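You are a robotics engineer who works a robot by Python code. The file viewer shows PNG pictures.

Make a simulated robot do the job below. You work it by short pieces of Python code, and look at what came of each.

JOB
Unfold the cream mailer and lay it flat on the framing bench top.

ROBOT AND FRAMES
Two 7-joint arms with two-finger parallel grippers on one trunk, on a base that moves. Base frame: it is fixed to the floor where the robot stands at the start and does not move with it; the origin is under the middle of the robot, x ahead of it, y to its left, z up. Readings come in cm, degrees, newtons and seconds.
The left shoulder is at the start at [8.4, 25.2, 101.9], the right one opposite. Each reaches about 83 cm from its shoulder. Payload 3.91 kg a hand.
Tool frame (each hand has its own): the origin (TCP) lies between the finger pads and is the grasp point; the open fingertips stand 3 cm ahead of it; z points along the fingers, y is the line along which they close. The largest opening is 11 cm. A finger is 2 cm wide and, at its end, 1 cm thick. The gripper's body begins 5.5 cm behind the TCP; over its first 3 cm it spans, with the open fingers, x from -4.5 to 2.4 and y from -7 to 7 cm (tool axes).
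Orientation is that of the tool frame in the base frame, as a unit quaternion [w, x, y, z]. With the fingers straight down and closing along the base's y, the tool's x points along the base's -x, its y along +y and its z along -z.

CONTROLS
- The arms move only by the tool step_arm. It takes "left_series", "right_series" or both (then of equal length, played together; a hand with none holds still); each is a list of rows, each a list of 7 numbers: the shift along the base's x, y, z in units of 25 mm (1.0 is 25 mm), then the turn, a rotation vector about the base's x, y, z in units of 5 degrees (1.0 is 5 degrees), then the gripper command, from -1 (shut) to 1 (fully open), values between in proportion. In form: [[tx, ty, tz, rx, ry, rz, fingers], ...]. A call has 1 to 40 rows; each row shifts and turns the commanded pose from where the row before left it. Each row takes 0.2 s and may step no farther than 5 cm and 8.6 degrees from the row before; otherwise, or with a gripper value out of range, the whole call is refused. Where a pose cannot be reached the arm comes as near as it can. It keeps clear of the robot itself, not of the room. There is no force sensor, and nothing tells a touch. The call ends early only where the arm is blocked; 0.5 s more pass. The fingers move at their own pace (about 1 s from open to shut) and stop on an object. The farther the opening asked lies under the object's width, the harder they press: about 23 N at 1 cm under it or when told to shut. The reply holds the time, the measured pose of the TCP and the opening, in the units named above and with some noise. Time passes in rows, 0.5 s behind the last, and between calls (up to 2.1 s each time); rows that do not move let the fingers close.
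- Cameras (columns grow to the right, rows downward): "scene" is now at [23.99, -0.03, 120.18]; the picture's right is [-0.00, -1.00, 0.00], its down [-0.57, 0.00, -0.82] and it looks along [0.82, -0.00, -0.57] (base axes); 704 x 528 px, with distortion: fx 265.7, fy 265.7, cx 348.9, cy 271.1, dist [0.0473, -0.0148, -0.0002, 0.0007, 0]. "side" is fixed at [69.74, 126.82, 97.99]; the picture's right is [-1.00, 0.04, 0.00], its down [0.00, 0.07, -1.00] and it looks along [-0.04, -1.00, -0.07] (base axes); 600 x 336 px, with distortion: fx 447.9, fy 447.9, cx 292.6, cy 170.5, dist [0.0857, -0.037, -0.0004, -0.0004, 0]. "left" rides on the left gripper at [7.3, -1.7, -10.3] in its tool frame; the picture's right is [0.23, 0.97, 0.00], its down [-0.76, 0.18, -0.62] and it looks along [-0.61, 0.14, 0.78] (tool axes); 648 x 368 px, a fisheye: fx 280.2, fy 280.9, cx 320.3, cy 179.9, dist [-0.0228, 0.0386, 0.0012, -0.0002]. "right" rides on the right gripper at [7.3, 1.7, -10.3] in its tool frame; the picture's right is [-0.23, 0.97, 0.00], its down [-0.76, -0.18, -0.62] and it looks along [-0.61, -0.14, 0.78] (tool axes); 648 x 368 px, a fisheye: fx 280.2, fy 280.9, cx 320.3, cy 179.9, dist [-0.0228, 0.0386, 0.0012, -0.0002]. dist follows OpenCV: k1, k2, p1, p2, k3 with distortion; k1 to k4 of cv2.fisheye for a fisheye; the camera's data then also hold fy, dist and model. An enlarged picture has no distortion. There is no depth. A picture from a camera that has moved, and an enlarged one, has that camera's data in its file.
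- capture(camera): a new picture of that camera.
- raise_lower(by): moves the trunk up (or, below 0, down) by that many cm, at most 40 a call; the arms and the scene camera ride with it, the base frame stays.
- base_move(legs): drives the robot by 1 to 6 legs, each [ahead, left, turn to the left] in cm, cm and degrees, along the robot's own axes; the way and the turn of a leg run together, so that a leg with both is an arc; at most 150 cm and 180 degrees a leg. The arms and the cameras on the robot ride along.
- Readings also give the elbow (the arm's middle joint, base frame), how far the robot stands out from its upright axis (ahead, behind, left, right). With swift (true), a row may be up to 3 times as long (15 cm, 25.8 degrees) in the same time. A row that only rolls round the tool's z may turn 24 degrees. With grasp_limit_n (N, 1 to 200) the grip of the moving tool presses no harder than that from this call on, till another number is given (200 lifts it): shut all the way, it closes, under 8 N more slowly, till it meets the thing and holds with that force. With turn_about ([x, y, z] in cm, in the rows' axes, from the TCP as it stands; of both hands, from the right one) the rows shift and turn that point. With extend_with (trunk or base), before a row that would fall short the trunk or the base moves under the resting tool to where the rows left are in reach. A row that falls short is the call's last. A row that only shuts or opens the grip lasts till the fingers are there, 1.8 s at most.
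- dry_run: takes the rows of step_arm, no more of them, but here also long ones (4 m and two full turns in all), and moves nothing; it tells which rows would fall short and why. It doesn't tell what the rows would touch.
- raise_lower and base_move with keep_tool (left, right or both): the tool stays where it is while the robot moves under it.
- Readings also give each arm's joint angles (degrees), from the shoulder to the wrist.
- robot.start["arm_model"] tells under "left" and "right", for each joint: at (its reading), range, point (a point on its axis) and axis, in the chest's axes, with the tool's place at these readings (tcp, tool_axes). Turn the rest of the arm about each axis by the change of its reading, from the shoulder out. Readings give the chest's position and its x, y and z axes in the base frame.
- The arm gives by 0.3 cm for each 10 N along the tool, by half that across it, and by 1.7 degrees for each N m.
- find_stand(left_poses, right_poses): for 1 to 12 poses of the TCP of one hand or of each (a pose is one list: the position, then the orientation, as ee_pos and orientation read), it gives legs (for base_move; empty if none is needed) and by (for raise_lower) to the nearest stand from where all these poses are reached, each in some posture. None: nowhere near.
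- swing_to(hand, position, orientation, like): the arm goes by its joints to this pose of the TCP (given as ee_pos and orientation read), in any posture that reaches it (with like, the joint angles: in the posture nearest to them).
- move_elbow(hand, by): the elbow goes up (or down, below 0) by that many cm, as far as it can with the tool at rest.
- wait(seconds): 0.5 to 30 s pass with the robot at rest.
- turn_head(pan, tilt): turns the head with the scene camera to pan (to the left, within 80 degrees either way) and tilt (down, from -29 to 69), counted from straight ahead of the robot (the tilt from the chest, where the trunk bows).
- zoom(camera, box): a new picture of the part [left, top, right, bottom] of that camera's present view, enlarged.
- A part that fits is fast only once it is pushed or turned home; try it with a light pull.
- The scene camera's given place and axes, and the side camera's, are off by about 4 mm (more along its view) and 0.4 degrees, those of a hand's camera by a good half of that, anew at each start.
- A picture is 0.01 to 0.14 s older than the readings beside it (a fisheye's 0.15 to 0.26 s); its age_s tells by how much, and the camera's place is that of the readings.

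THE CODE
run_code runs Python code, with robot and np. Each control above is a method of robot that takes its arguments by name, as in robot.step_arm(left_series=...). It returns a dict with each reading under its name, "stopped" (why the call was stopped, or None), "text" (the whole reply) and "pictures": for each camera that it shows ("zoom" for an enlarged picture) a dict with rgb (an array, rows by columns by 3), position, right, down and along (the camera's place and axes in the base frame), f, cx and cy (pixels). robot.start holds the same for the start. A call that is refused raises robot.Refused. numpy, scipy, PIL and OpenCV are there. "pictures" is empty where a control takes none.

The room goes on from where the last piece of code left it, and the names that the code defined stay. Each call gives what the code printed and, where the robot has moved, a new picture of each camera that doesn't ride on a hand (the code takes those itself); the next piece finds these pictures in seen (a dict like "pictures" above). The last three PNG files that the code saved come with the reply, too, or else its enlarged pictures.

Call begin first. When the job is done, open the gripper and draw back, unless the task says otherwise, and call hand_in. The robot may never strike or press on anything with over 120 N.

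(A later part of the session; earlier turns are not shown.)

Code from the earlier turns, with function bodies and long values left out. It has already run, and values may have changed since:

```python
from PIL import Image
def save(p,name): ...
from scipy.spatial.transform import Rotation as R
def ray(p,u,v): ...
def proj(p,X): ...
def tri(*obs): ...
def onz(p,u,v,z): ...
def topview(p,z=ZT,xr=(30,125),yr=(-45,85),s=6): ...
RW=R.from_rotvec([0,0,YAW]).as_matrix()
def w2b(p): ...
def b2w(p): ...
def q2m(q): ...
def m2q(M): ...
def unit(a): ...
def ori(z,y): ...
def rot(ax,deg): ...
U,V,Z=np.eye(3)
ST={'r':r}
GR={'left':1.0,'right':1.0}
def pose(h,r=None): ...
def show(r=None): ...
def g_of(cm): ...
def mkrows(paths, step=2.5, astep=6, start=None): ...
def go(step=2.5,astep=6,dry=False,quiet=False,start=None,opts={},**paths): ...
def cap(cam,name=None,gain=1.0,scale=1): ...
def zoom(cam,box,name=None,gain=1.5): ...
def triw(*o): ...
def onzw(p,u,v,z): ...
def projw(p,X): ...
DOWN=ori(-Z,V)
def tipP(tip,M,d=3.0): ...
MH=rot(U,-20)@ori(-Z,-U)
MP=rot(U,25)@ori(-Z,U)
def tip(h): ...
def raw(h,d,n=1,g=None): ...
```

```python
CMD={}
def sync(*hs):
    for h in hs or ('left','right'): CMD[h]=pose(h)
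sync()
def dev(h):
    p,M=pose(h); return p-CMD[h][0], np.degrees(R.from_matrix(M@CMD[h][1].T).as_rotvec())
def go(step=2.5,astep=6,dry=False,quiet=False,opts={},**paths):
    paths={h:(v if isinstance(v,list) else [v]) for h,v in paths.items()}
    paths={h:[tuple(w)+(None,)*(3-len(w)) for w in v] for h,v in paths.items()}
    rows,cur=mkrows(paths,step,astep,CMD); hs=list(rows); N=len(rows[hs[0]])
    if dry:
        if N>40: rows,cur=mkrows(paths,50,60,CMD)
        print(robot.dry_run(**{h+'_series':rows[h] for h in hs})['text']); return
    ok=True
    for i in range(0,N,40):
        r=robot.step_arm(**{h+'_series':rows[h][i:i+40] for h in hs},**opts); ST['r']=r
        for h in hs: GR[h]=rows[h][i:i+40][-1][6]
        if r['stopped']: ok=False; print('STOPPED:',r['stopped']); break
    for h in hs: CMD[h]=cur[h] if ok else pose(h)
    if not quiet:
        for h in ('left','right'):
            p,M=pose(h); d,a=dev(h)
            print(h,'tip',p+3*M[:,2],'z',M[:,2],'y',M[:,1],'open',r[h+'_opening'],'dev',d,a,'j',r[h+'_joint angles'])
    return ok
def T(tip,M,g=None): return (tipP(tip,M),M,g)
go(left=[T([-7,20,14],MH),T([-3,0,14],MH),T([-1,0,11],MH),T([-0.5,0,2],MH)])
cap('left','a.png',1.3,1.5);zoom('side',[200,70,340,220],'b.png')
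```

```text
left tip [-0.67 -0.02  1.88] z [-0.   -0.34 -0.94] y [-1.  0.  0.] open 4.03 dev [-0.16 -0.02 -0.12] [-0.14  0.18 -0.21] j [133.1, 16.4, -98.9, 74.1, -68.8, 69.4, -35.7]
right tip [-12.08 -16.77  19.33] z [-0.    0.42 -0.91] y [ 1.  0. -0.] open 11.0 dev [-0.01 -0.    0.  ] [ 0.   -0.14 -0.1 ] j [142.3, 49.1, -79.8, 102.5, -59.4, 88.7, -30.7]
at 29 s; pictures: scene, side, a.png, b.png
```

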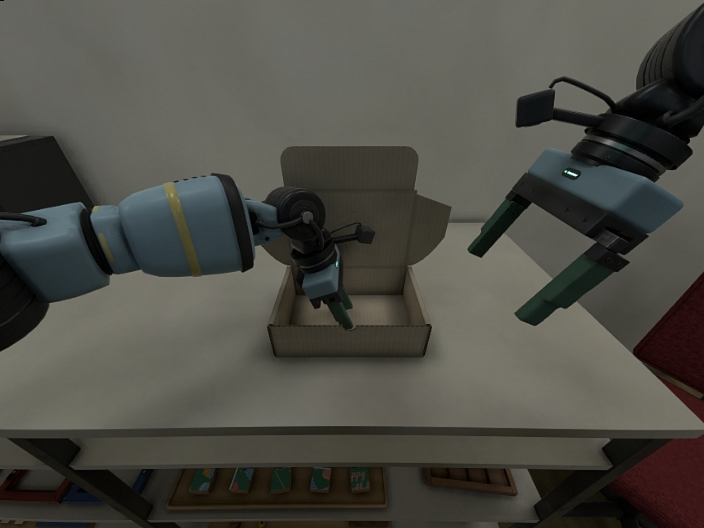

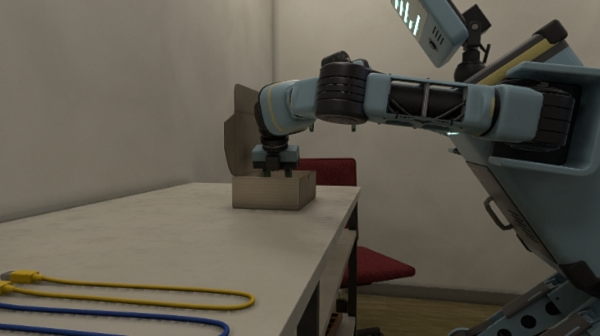

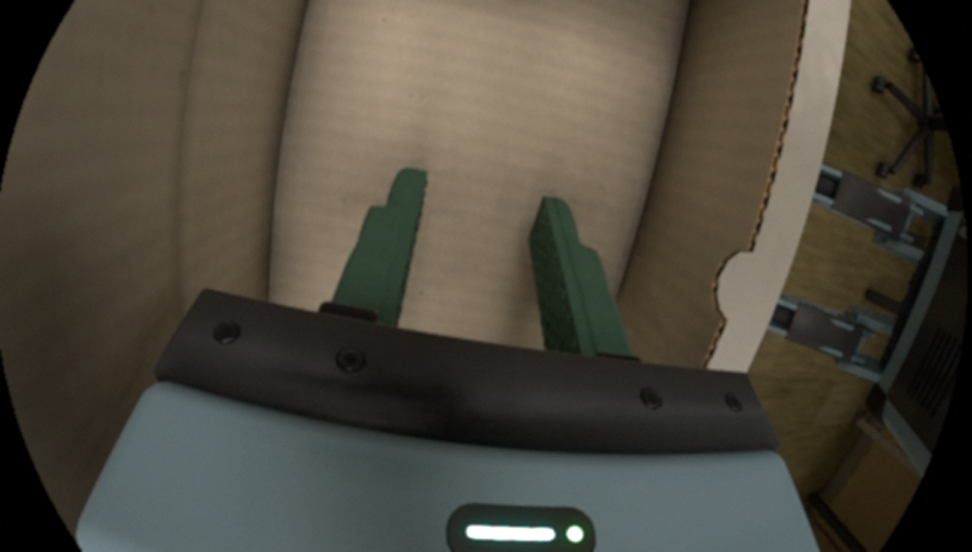

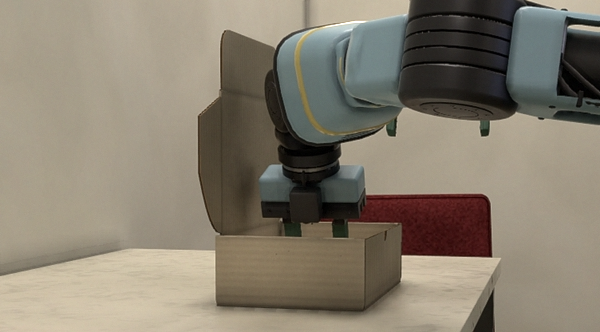

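```python
go(left=T([-0.3,0,0.9],MH),step=0.5)
go(left=T([-0.3,0,0.2],MH),step=0.3)
go(right=[T([-10,-10,14],MP,g_of(3)),T([-7.9,-7.5,9.5],MP,g_of(3))])
cap('right','a.png',1.3,1.5)
```

```text
left tip [-0.24  0.08  0.94] z [-0.   -0.34 -0.94] y [-1.  0.  0.] open 4.03 dev [0.07 0.08 0.04] [-0.04  0.13 -0.11] j [132.0, 16.2, -99.2, 73.5, -69.3, 68.7, -36.2]
right tip [-12.08 -16.76  19.32] z [-0.01  0.42 -0.91] y [ 1.  0. -0.] open 11.0 dev [ 0.    0.   -0.01] [-0.02  0.02 -0.07] j [142.3, 49.1, -79.8, 102.5, -59.4, 88.7, -30.7]
left tip [-0.5  -0.01  0.81] z [ 0.   -0.35 -0.94] y [-1.  0. -0.] open 4.02 dev [-0.2   0.    0.61] [-0.19 -0.06 -0.17] j [131.8, 16.2, -99.2, 73.4, -69.6, 68.4, -36.3]
right tip [-12.14 -16.74  19.36] z [-0.    0.42 -0.91] y [ 1.    0.01 -0.  ] open 11.0 dev [-0.07  0.02  0.03] [ 0.02 -0.16 -0.03] j [142.3, 49.1, -79.8, 102.5, -59.4, 88.7, -30.7]
left tip [-0.48 -0.03  0.8 ] z [-0.   -0.34 -0.94] y [-1.  0. -0.] open 4.02 dev [-0.18 -0.03  0.6 ] [-0.03 -0.04 -0.17] j [131.0, 16.0, -99.5, 73.0, -69.8, 68.0, -36.6]
right tip [-8.19 -7.41  9.25] z [-0.    0.42 -0.91] y [ 1. -0. -0.] open 3.0 dev [-0.28  0.09 -0.25] [-0.08  0.2  -0.  ] j [131.7, 36.1, -85.2, 98.7, -71.2, 76.0, -27.4]
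at 33 s; pictures: scene, side, a.png
```

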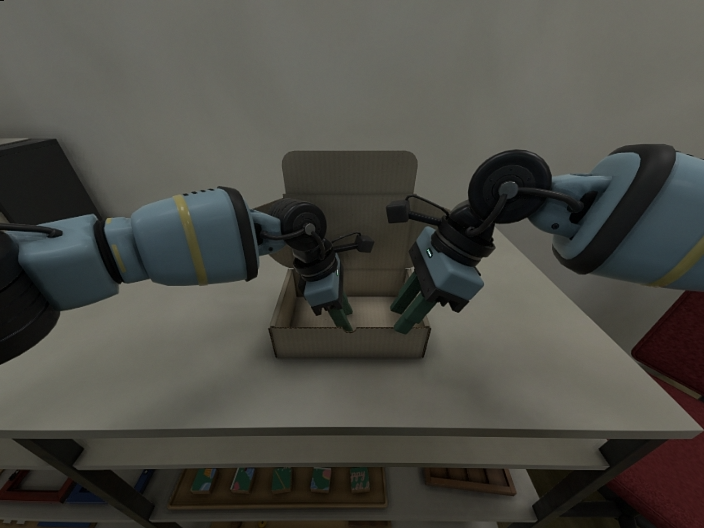

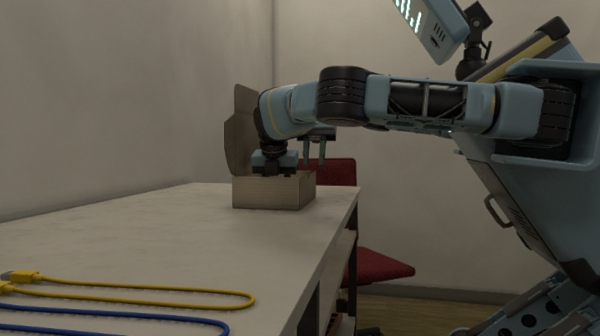

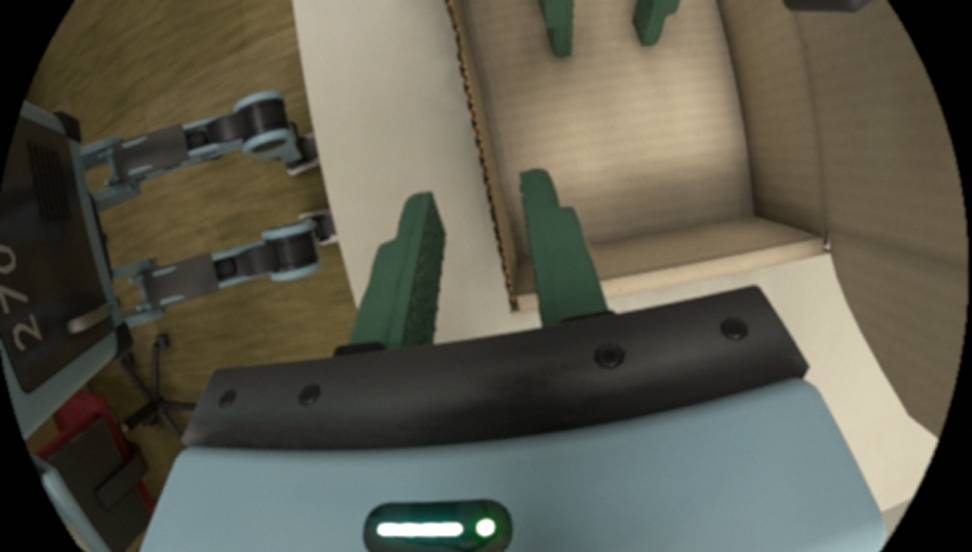

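```python
go(right=T([-8.2,-7,5.8],MP),step=1)
for u in [-8.6,-8.9,-9.2,-9.5,-9.8,-10.1]:
    go(right=T([u,-7,5.8],MP),quiet=True)
    d,a=dev('right'); print(u,tip('right'),d,a,ST['r']['right_opening'],'L',dev('left')[0])
    if d[0]>0.35: break
cap('right','a.png',1.3,1.5);zoom('side',[200,130,340,220],'b.png');zoom('scene',[255,250,445,370],'c.png')
```

```text
left tip [-0.48 -0.03  0.8 ] z [-0.   -0.34 -0.94] y [-1.  0. -0.] open 4.02 dev [-0.18 -0.03  0.6 ] [-0.03 -0.04 -0.17] j [131.0, 16.0, -99.5, 73.0, -69.8, 68.0, -36.6]
right tip [-8.24 -6.95  5.55] z [ 0.    0.42 -0.91] y [ 1. -0. -0.] open 3.0 dev [-0.04  0.05 -0.25] [-0.07  0.08 -0.19] j [128.2, 36.3, -86.7, 100.5, -74.8, 72.6, -26.8]
-8.6 [-8.65 -6.93  5.57] [-0.04  0.07 -0.23] [ 0.01  0.14 -0.02] 3.0 L [-0.18 -0.03  0.6 ]
-8.9 [-8.96 -7.12  5.76] [-0.06 -0.12 -0.04] [-0.07  0.08 -0.19] 3.0 L [-0.18 -0.03  0.6 ]
-9.2 [-9.24 -7.07  5.7 ] [-0.04 -0.06 -0.1 ] [-0.07  0.08 -0.19] 3.0 L [-0.18 -0.03  0.6 ]
-9.5 [-9.5  -7.05  5.54] [-0.01 -0.05 -0.26] [-0.06 -0.09 -0.14] 3.04 L [-0.18 -0.03  0.6 ]
-9.8 [-9.57 -7.02  5.61] [ 0.22 -0.02 -0.19] [-0.06 -0.09 -0.14] 3.05 L [-0.18 -0.03  0.6 ]
-10.1 [-9.84 -6.97  5.73] [ 0.25  0.04 -0.07] [-0.12 -0.16 -0.25] 3.08 L [-0.21 -0.05  0.61]
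at 38 s; pictures: scene, side, a.png, b.png, c.png
```

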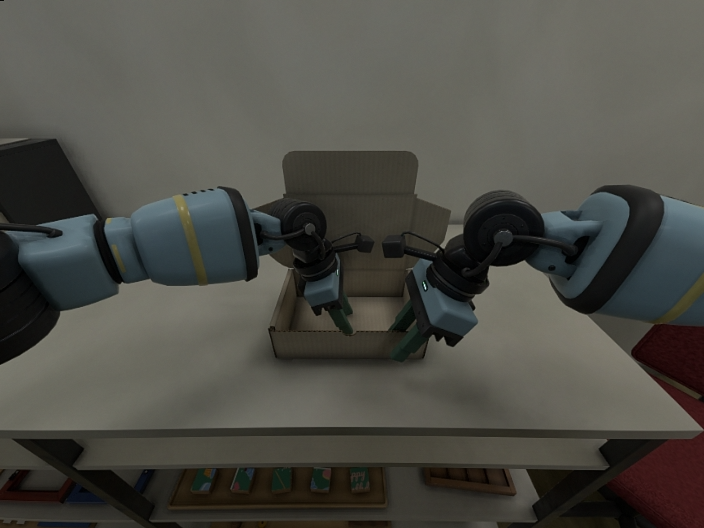

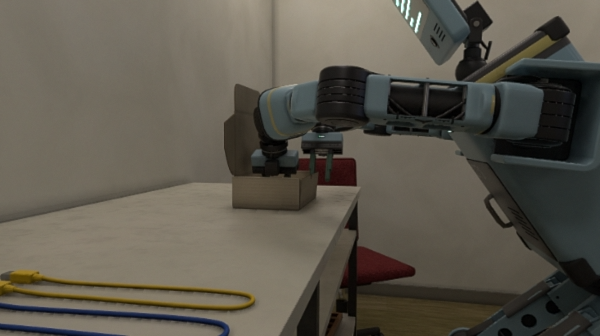

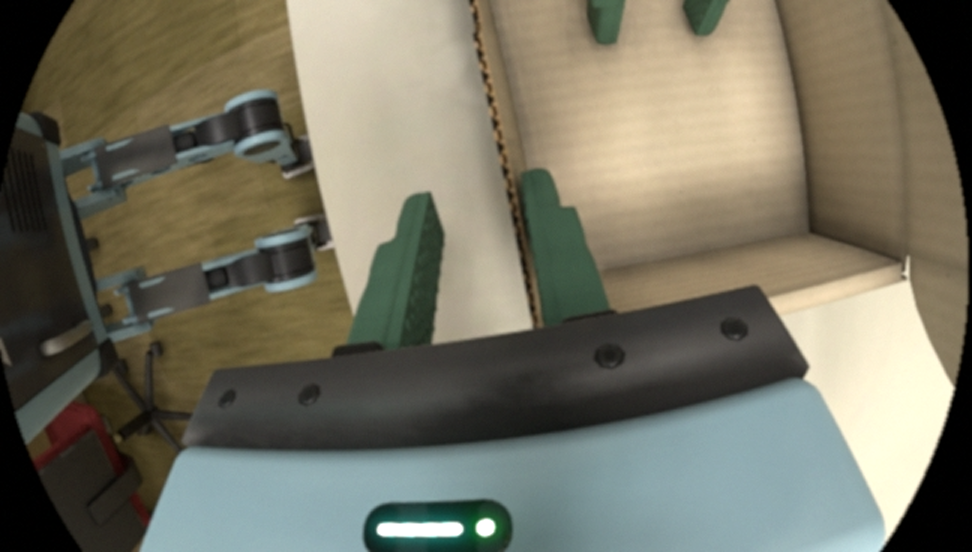

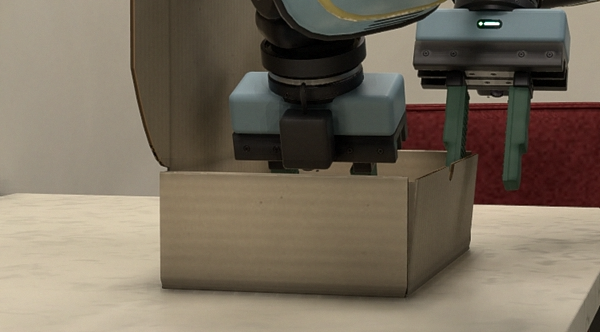

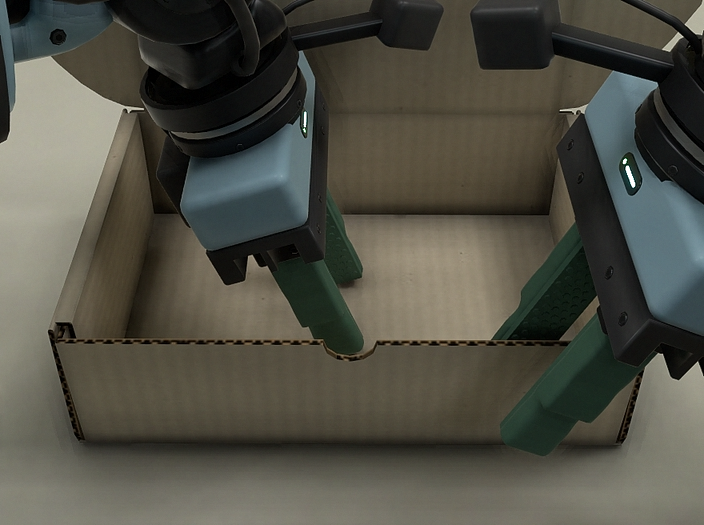

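```python
for u in [-10.4,-10.7,-11.0,-11.3]:
    go(right=T([u,-7,5.8],MP),quiet=True)
    d,a=dev('right'); print(u,tip('right'),d,a,ST['r']['right_opening'],'L',dev('left')[0])
    if d[0]>0.42: break
cap('right','a.png',1.3,1.5);zoom('scene',[262,255,322,345],'b.png',1.8);zoom('scene',[255,250,445,370],'c.png')
```

```text
-10.4 [-10.22  -6.96   5.68] [ 0.16  0.03 -0.12] [ 0.08 -0.49 -0.16] 3.11 L [-0.12 -0.12  0.59]
-10.7 [-10.51  -6.92   5.64] [ 0.16  0.07 -0.16] [ 0.08 -0.49 -0.16] 3.12 L [-0.15 -0.15  0.59]
-11.0 [-10.64  -6.99   5.77] [ 0.33  0.   -0.04] [ 0.19 -0.54 -0.26] 3.18 L [-0.3  -0.09  0.72]
-11.3 [-10.87  -7.01   5.84] [ 0.4  -0.02  0.04] [ 0.17 -0.53 -0.33] 3.17 L [-0.3  -0.11  0.72]
at 40 s; pictures: scene, side, a.png, b.png, c.png
```

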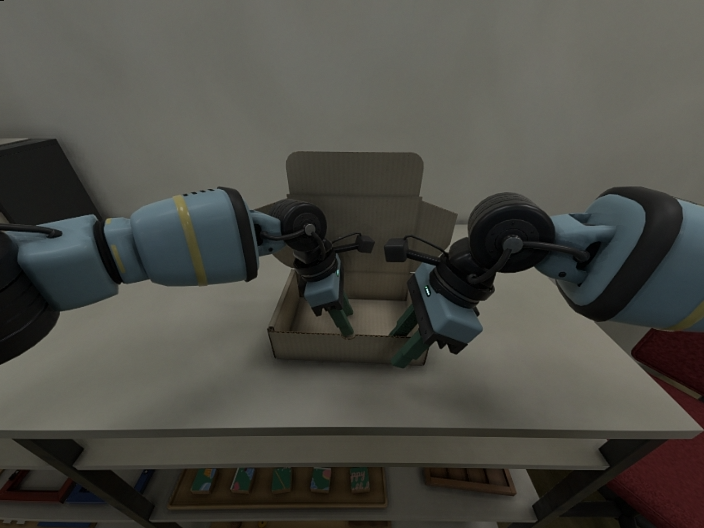

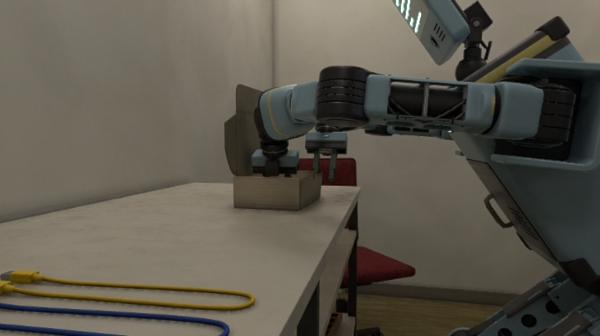

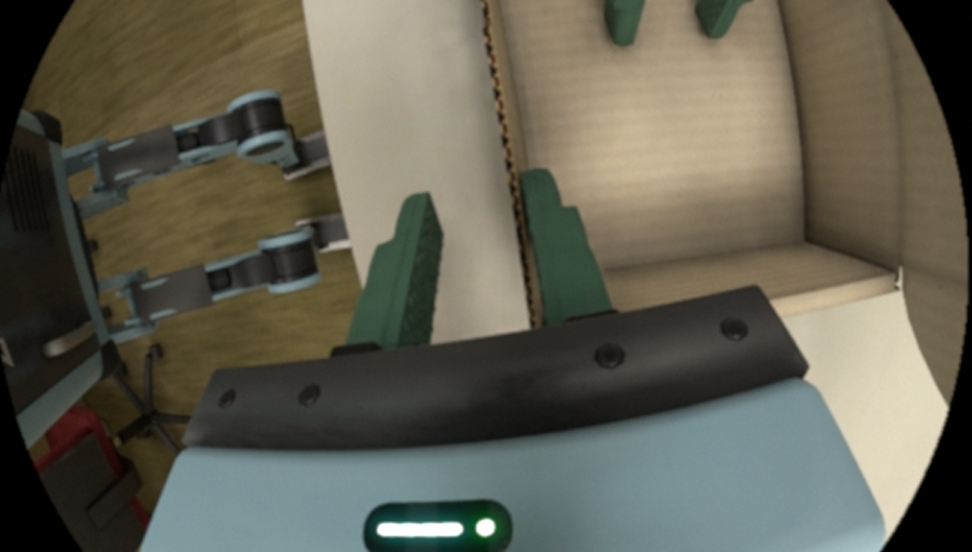

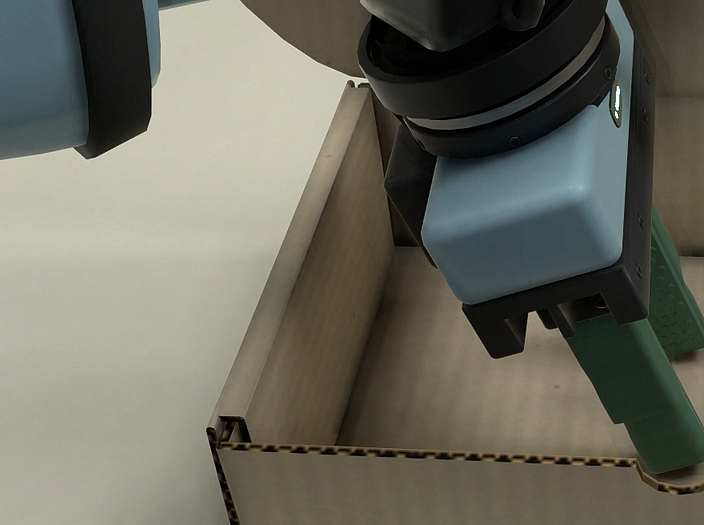

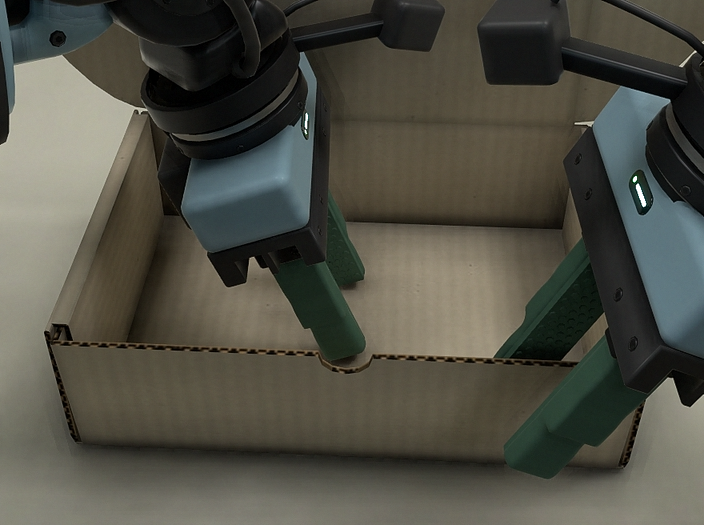

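```python
zoom('scene',[262,312,292,342],'a.png',2.0);zoom('side',[280,160,330,215],'b.png',1.8); zoom('right',[380,130,640,260],'c.png',1.2)
```

```text
at 40 s; pictures: a.png, b.png, c.png
```

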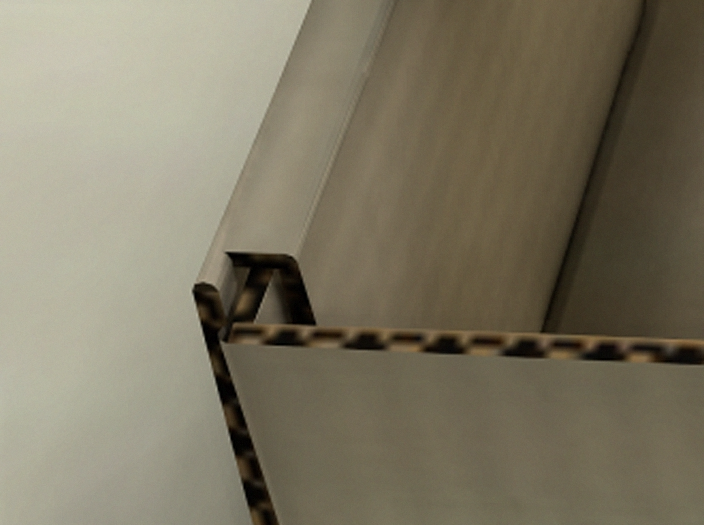

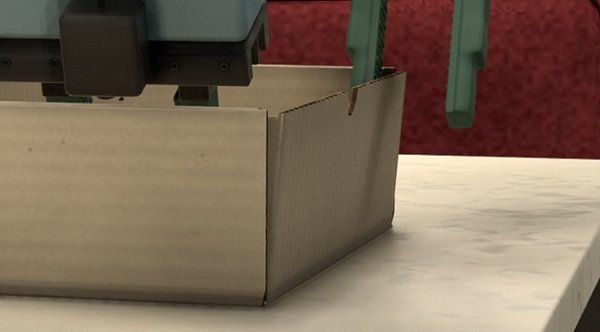

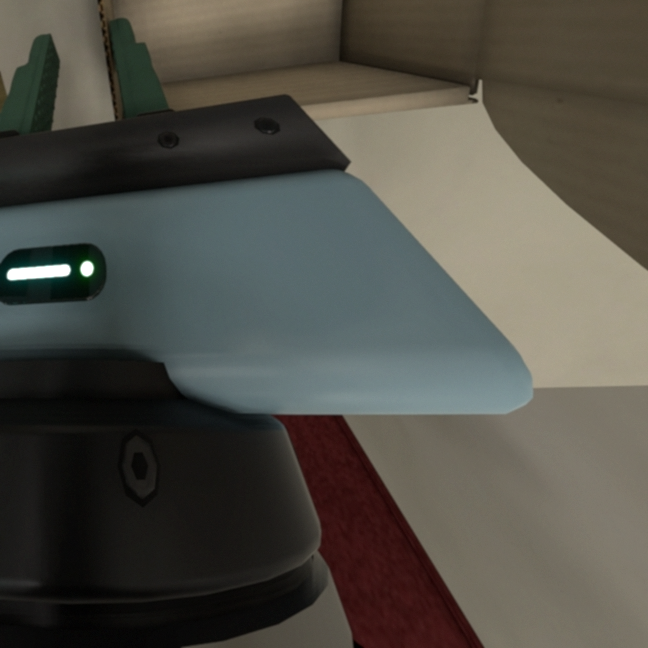

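```python
A1=zoom('scene',[262,290,322,345],'a.png',2.0)
go(right=T([-9.3,-7,5.8],MP),step=0.5)
A2=zoom('scene',[262,290,322,345],'b.png',2.0);zoom('side',[280,160,330,215],'c.png',1.8)
```

```text
left tip [-0.61 -0.13  0.92] z [-0.   -0.35 -0.94] y [-1.    0.01 -0.  ] open 3.95 dev [-0.3  -0.11  0.71] [-0.44 -0.04 -0.34] j [130.9, 16.0, -99.4, 73.3, -69.6, 67.9, -36.7]
right tip [-9.33 -7.04  5.64] z [-0.    0.42 -0.91] y [ 1. -0. -0.] open 2.98 dev [-0.03 -0.03 -0.16] [-0.06  0.05 -0.04] j [127.8, 37.2, -86.1, 103.1, -75.5, 72.5, -25.0]
at 42 s; pictures: scene, side, a.png, b.png, c.png
```

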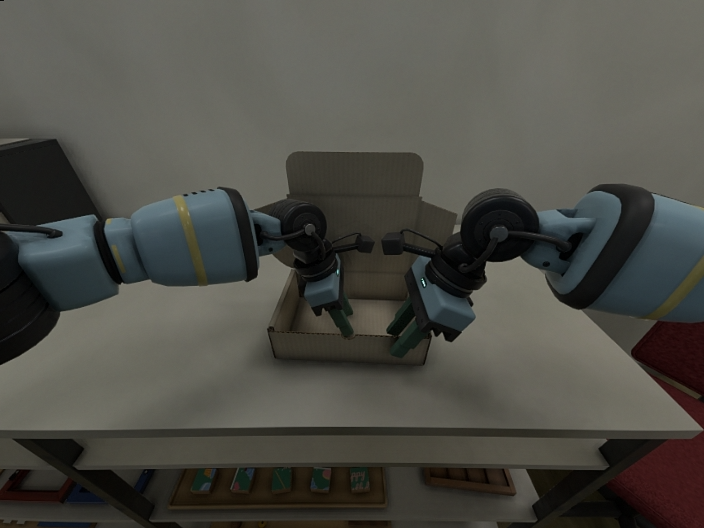

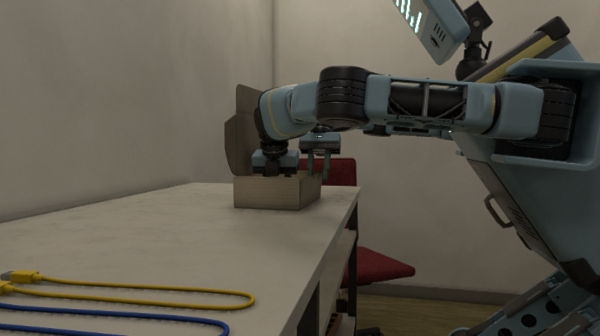

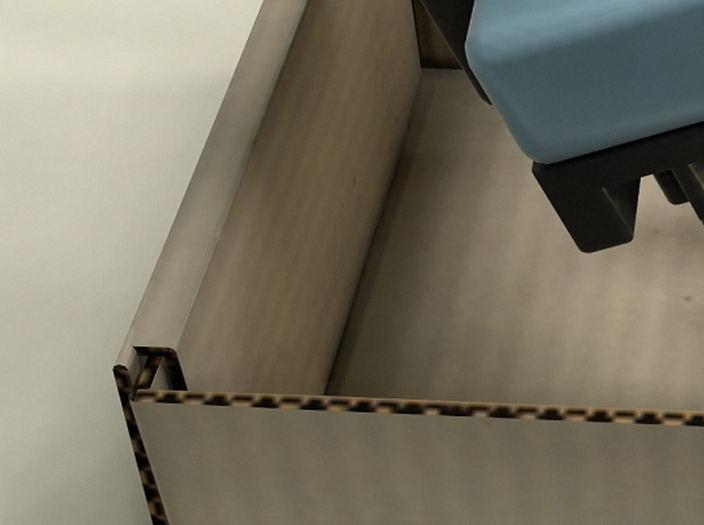

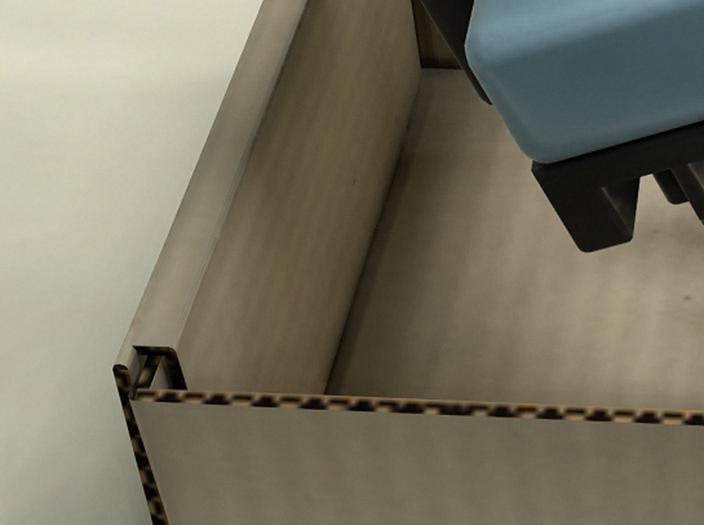

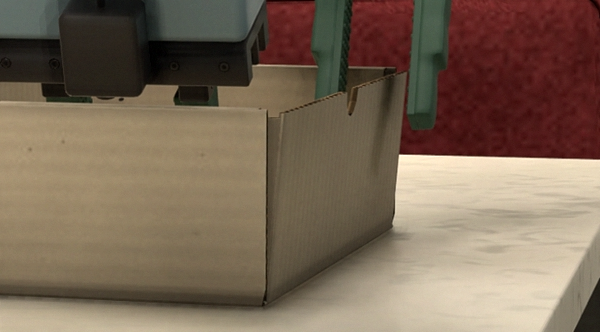

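```python
go(right=[T([-9,-7.5,9.5],MP,g_of(3)),T([-6,-10,10.5],MP,g_of(11))],step=1.5)
p=cap('right','a.png',1.3,1.5)
print(projw(p,[[-7.5,-11.5,0.5],[7.5,-11.5,0.5],[-8,-12.5,7.6]]))
c=projw(p,[[-7.5,-11.5,0.5],[7.5,-11.5,0.5],[-8,-12.5,7.6]])
zoom('right',[int(c[0,0])-30,int(c[0,1])-70,int(c[1,0])+20,int(c[0,1])+70],'b.png',1.2)
zoom('right',[int(c[2,0])-40,int(c[2,1])-55,int(c[2,0])+60,int(c[2,1])+25],'c.png',1.2)
```

```text
left tip [-0.58 -0.12  0.92] z [-0.   -0.35 -0.94] y [-1.  0.  0.] open 4.0 dev [-0.27 -0.1   0.71] [-0.37  0.07 -0.19] j [131.6, 16.1, -99.2, 73.5, -69.5, 68.3, -36.4]
right tip [ -6.04 -10.02  10.26] z [ 0.    0.42 -0.91] y [ 1. -0.  0.] open 10.97 dev [-0.04 -0.02 -0.24] [ 0.11 -0.09 -0.07] j [132.8, 37.6, -84.4, 94.4, -69.3, 78.7, -32.4]
[[318.9  144.48]
 [474.64 117.09]
 [303.95 173.33]]
at 43 s; pictures: scene, side, a.png, b.png, c.png
```

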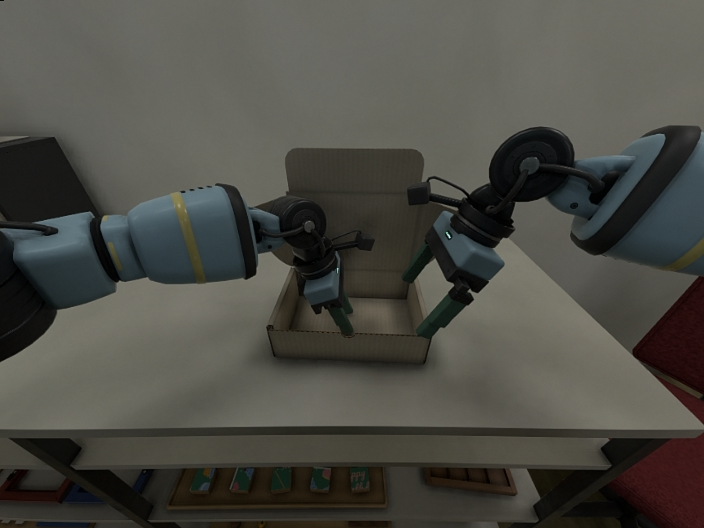

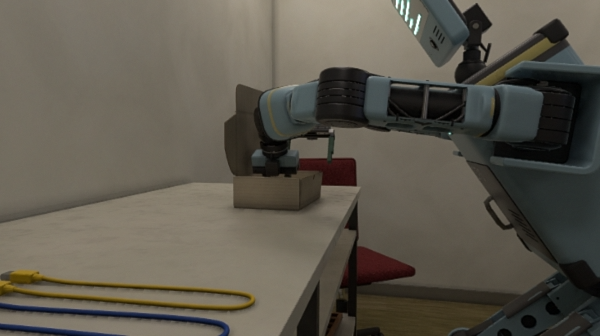

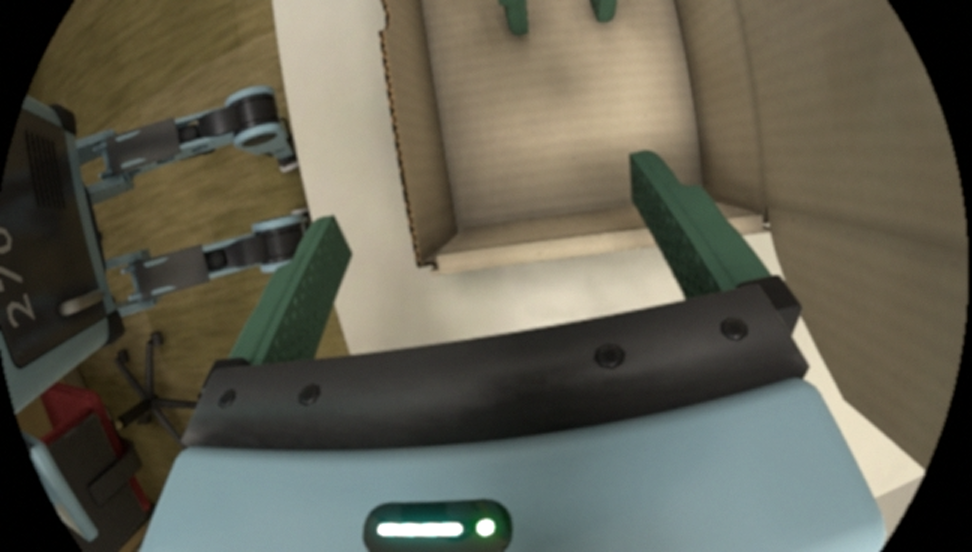

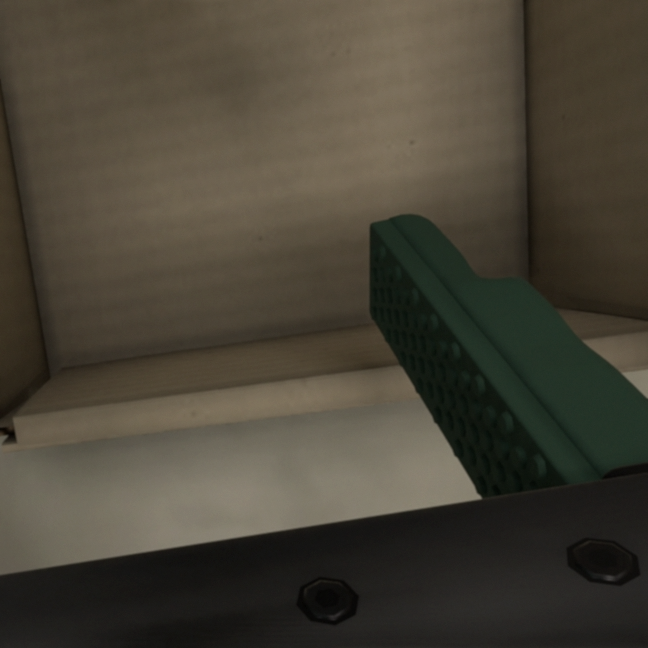

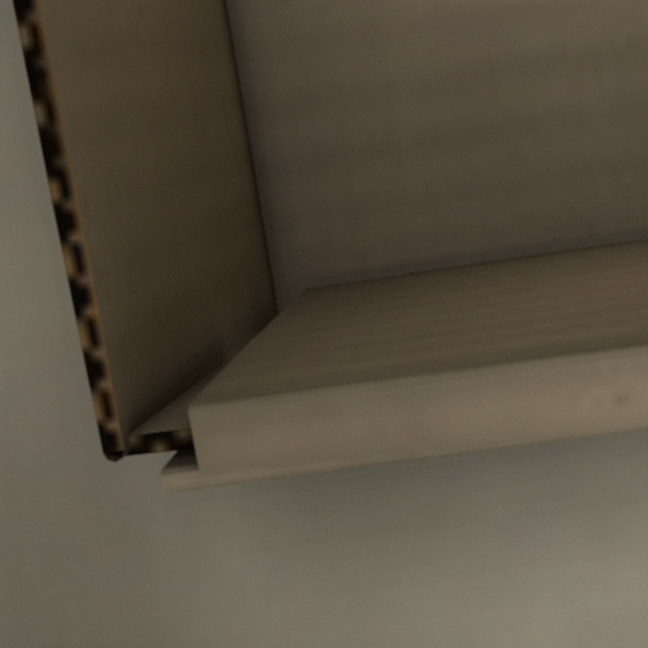

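```python
c=projw(p,[[-7.5,-11.5,0.5],[7.5,-11.5,0.5],[-8,-12.5,7.6]])
ZR=zoom('right',[int(c[2,0])-40,int(c[2,1])-55,int(c[2,0])+60,int(c[2,1])+25])
for n,(u,v),z in [('leaf bottom corner',(305,290),0.55),('leaf bottom mid',(640,241),0.55),('floor/front line',(277,315),0.5),('floor/front line2',(227,0),0.5),('leaf top inner corner',(188,405),7.7),('rim mid inner',(640,347),7.7),('rim outer',(640,428),7.7),('spine end',(197,470),7.75),('outer wall end',(165,488),7.6),('front wall inner top',(122,440),7.45),('front wall inner top2',(40,0),7.45),('front outer',(14,0),7.45),('ear top in',(160,432),7.3),('ear top out',(160,452),7.3)]:
    print(n,onzw(ZR,u,v,z))
zoom('scene',[385,275,445,365],'a.png',1.8)
```

```text
leaf bottom corner [ -8.46 -11.98   0.55]
leaf bottom mid [ -3.67 -12.23   0.55]
floor/front line [ -8.95 -12.27   0.5 ]
floor/front line2 [-8.66 -7.82  0.5 ]
leaf top inner corner [ -8.78 -12.1    7.7 ]
rim mid inner [ -4.06 -12.4    7.7 ]
rim outer [ -4.21 -13.23   7.7 ]
spine end [ -8.83 -12.8    7.75]
outer wall end [ -9.26 -12.96   7.6 ]
front wall inner top [ -9.63 -12.38   7.45]
front wall inner top2 [-9.36 -7.78  7.45]
front outer [-9.62 -7.72  7.45]
ear top in [ -9.25 -12.4    7.3 ]
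ear top out [ -9.3  -12.62   7.3 ]
at 43 s; pictures: a.png
```

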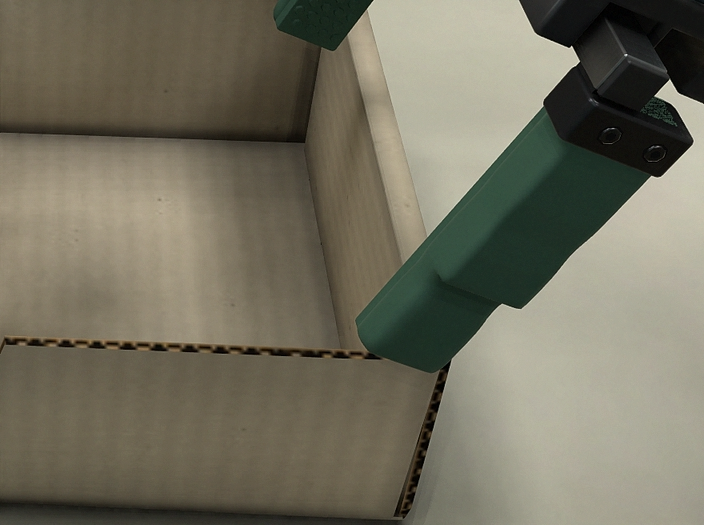

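```python
MD=rot(Z,-3.5)@DOWN
go(right=[T([-9,-15,14],MP,g_of(4)),T([-9,-15,14],MD),T([-2.5,-13,10],MD)])
p=cap('right','a.png',1.3,1.5); PS=zoom('scene',[255,250,445,370],'b.png'); PZ=zoom('right',[230,20,430,220],'c.png',1.2)
```

```text
left tip [-0.47 -0.01  0.88] z [-0.   -0.35 -0.94] y [-1.  0. -0.] open 4.03 dev [-0.17  0.01  0.67] [-0.44 -0.01 -0.18] j [131.5, 16.1, -99.2, 73.4, -69.6, 68.2, -36.4]
right tip [ -2.47 -13.     9.82] z [-0.  0. -1.] y [0.07 1.   0.  ] open 3.99 dev [ 0.03 -0.   -0.18] [ 0.1   0.12 -0.35] j [135.8, 24.8, -87.2, 80.3, -81.0, 99.1, -120.0]
at 48 s; pictures: scene, side, a.png, b.png, c.png
```

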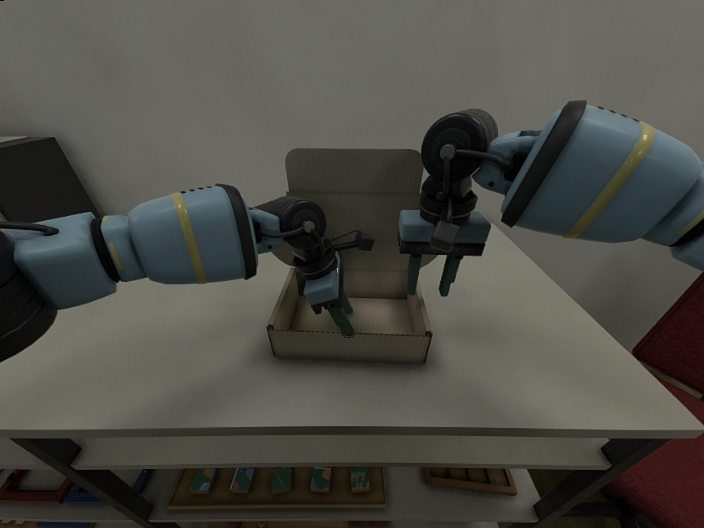

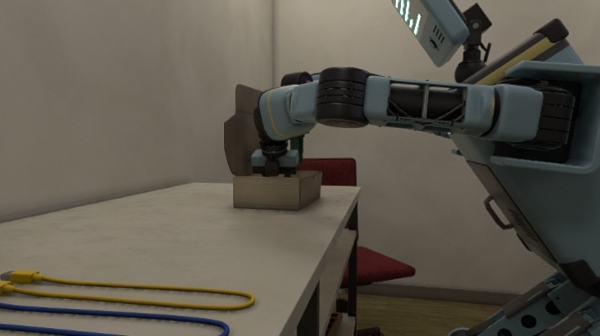

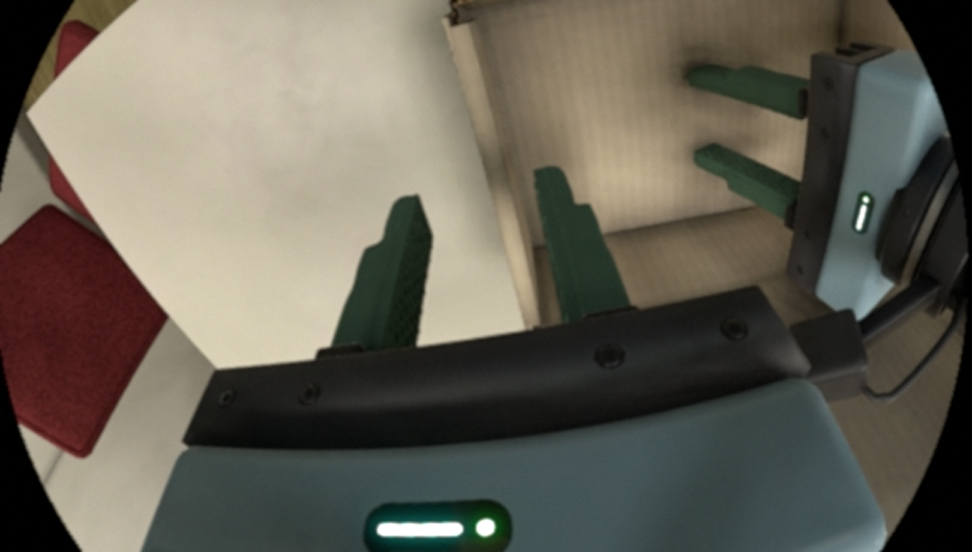

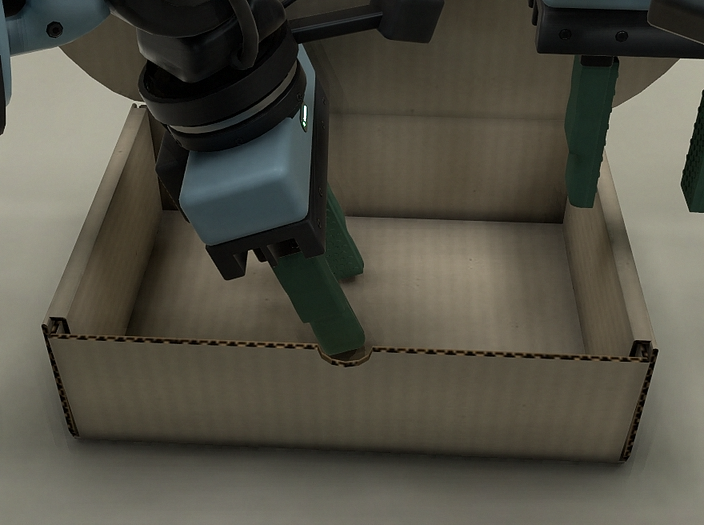

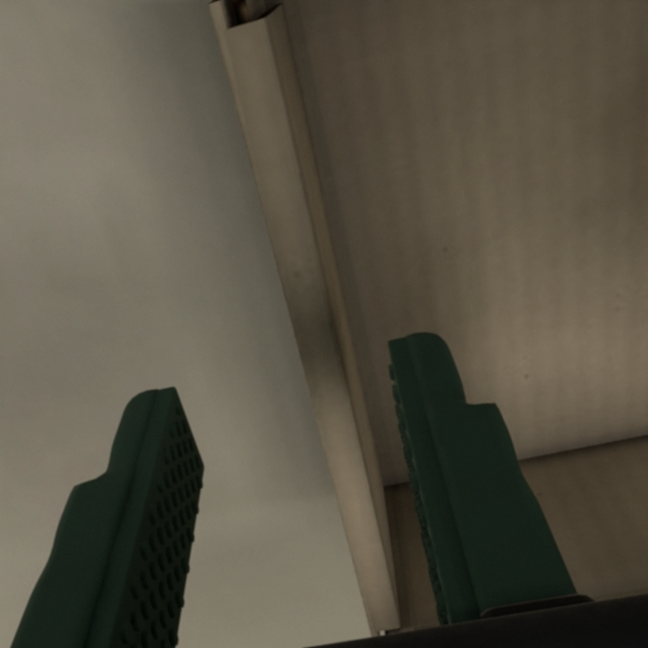

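```python
print('leaf top front corner',triw((PZ,265,17),(ZR,188,405)),triw((PZ,265,17),(PS,632,342)))
print('outer wall end',triw((PZ,210,3),(ZR,165,488)))
for n,(u,v) in [('in front',(265,17)),('in mid',(328,300)),('in back',(399,628)),('out mid',(287,300)),('out back',(371,632))]: print(n,onzw(PZ,u,v,7.7))
print('foot',onzw(PZ,281,5,0.5),onzw(PZ,385,486,0.5))
```

```text
leaf top front corner (array([ -8.62, -11.8 ,   8.59]), [0.17, 0.17]) (array([ -8.64, -11.79,   7.53]), [0.1, 0.1])
outer wall end (array([ -9.05, -12.58,   8.57]), [0.17, 0.17])
in front [ -8.62 -11.68   7.7 ]
in mid [ -3.5  -11.95   7.7 ]
in back [  6.61 -12.54   7.7 ]
out mid [ -3.75 -12.78   7.7 ]
out back [  6.53 -13.36   7.7 ]
foot [ -8.24 -11.58   0.5 ] [  6.74 -12.27   0.5 ]
at 48 s; pictures: none, as the robot has not moved
```

```python
go(right=[T([-1.5,-13.5,9],MD),T([-1.5,-13.5,7.2],MD)],step=1)
for v in [-13.8,-14.1,-14.4,-14.7,-15.0]:
    go(right=T([-1.5,v,7.2],MD),quiet=True)
    d,a=dev('right'); print(v,tip('right'),d,a,ST['r']['right_opening'],'L',dev('left')[0])
    if d[1]>0.3: break
PS=zoom('scene',[255,250,445,370],'b.png'); PZ=zoom('right',[230,0,430,220],'c.png',1.2);zoom('scene',[390,275,450,365],'a.png',1.8)
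```

```text
left tip [-0.47 -0.01  0.88] z [-0.   -0.35 -0.94] y [-1.  0. -0.] open 4.03 dev [-0.17  0.01  0.67] [-0.44 -0.01 -0.18] j [131.5, 16.1, -99.2, 73.4, -69.6, 68.2, -36.5]
right tip [ -1.56 -13.58   7.03] z [-0.  0. -1.] y [0.07 1.   0.  ] open 3.99 dev [-0.06 -0.09 -0.17] [ 0.23  0.02 -0.35] j [133.2, 25.1, -88.2, 79.5, -83.2, 96.7, -121.5]
-13.8 [ -1.51 -13.82   7.03] [-0.01 -0.03 -0.17] [ 0.23  0.02 -0.35] 3.99 L [-0.17  0.01  0.67]
-14.1 [ -1.48 -14.05   6.99] [ 0.02  0.04 -0.21] [ 0.23  0.02 -0.35] 4.02 L [-0.17  0.01  0.67]
-14.4 [ -1.53 -14.03   7.01] [-0.02  0.36 -0.19] [ 0.22  0.14 -0.12] 4.12 L [-0.15  0.    0.67]
at 50 s; pictures: scene, side, b.png, c.png, a.png
```

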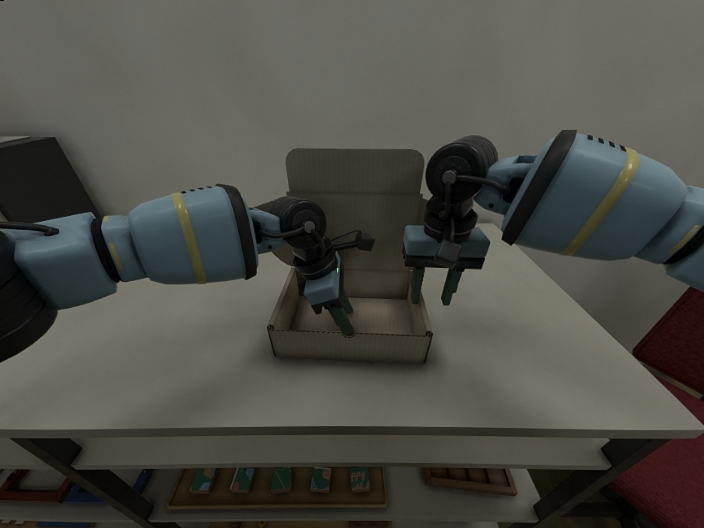

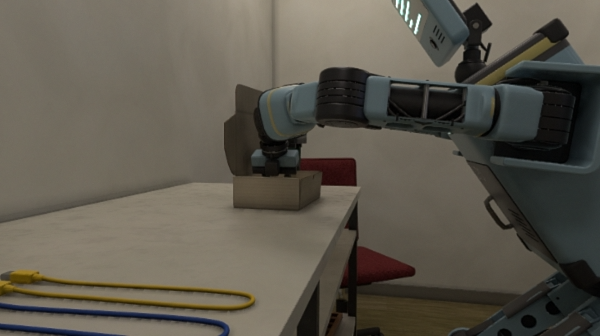

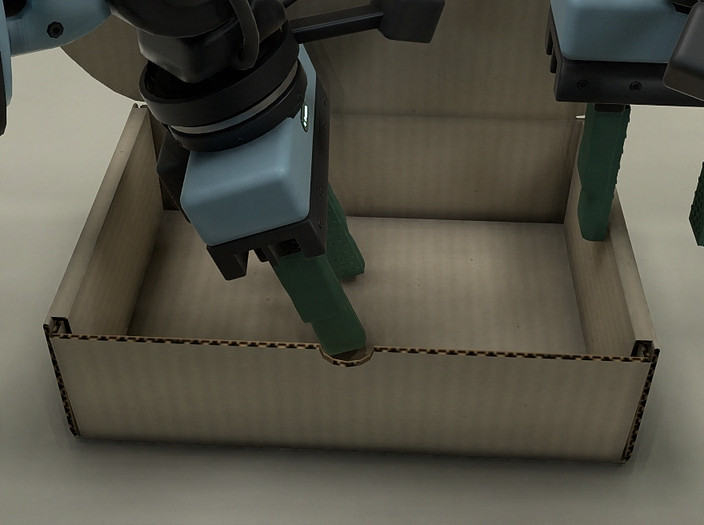

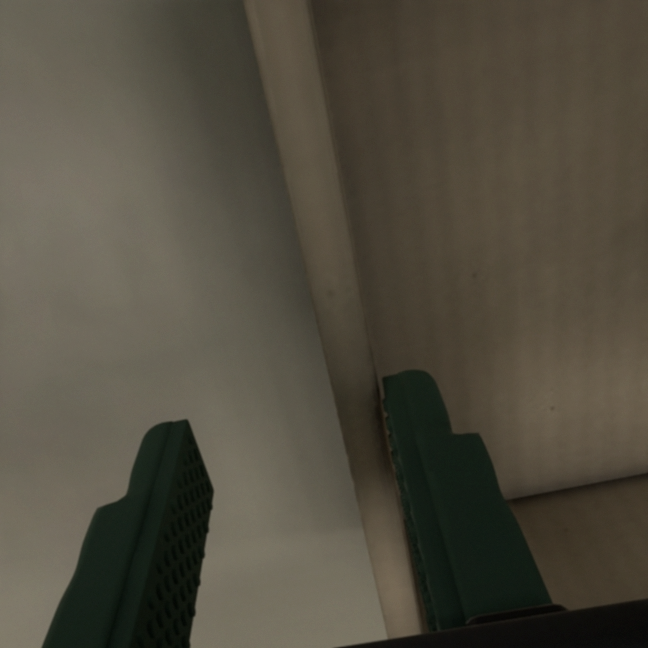

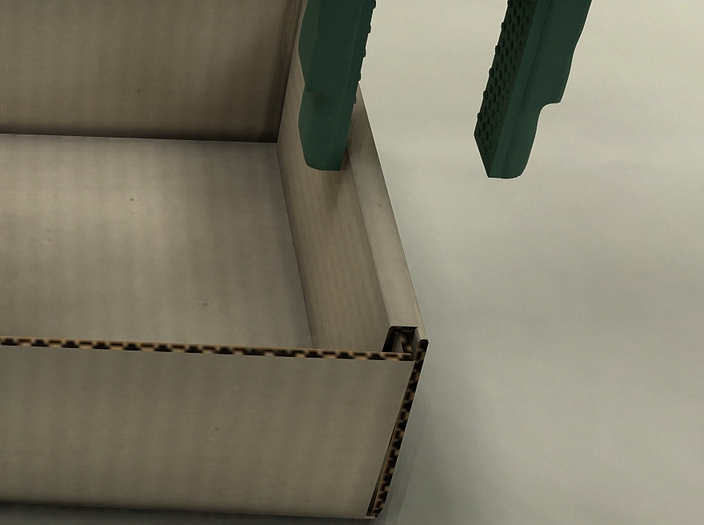

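```python
go(left=T([-0.3,0,-0.15],MH),step=0.3,quiet=True)
ims=[]
for v,z in [(-14.55,7.4),(-14.7,7.6),(-14.8,7.8),(-14.9,8.0)]:
    go(right=T([-1.5,v,z],MD),quiet=True)
    d,a=dev('right'); print(v,z,tip('right'),d,a,ST['r']['right_opening'],'L',dev('left')[0])
    q=zoom('scene',[395,280,445,345]); ims.append(np.clip(q['rgb']*1.8,0,255).astype(np.uint8)[:,100:600])
    if d[1]>0.6: break
Image.fromarray(np.hstack(ims)).save('a.png'); PS=zoom('scene',[255,250,445,370],'b.png')
```

```text
-14.55 7.4 [ -1.62 -14.32   7.11] [-0.12  0.2  -0.29] [ 0.47 -0.07 -0.12] 4.15 L [-0.05 -0.23  0.92]
-14.7 7.6 [ -1.49 -14.5    7.22] [ 0.02  0.19 -0.38] [ 0.22  0.14 -0.01] 4.16 L [-0.05 -0.27  0.93]
-14.8 7.8 [ -1.68 -14.52   7.28] [-0.18  0.25 -0.52] [ 0.45  0.16 -0.01] 4.18 L [-0.08 -0.21  0.94]
-14.9 8.0 [ -1.57 -15.02   7.77] [-0.06 -0.13 -0.23] [ 0.23  0.02 -0.23] 3.97 L [-0.08 -0.22  0.93]
at 53 s; pictures: scene, side, a.png, b.png
```

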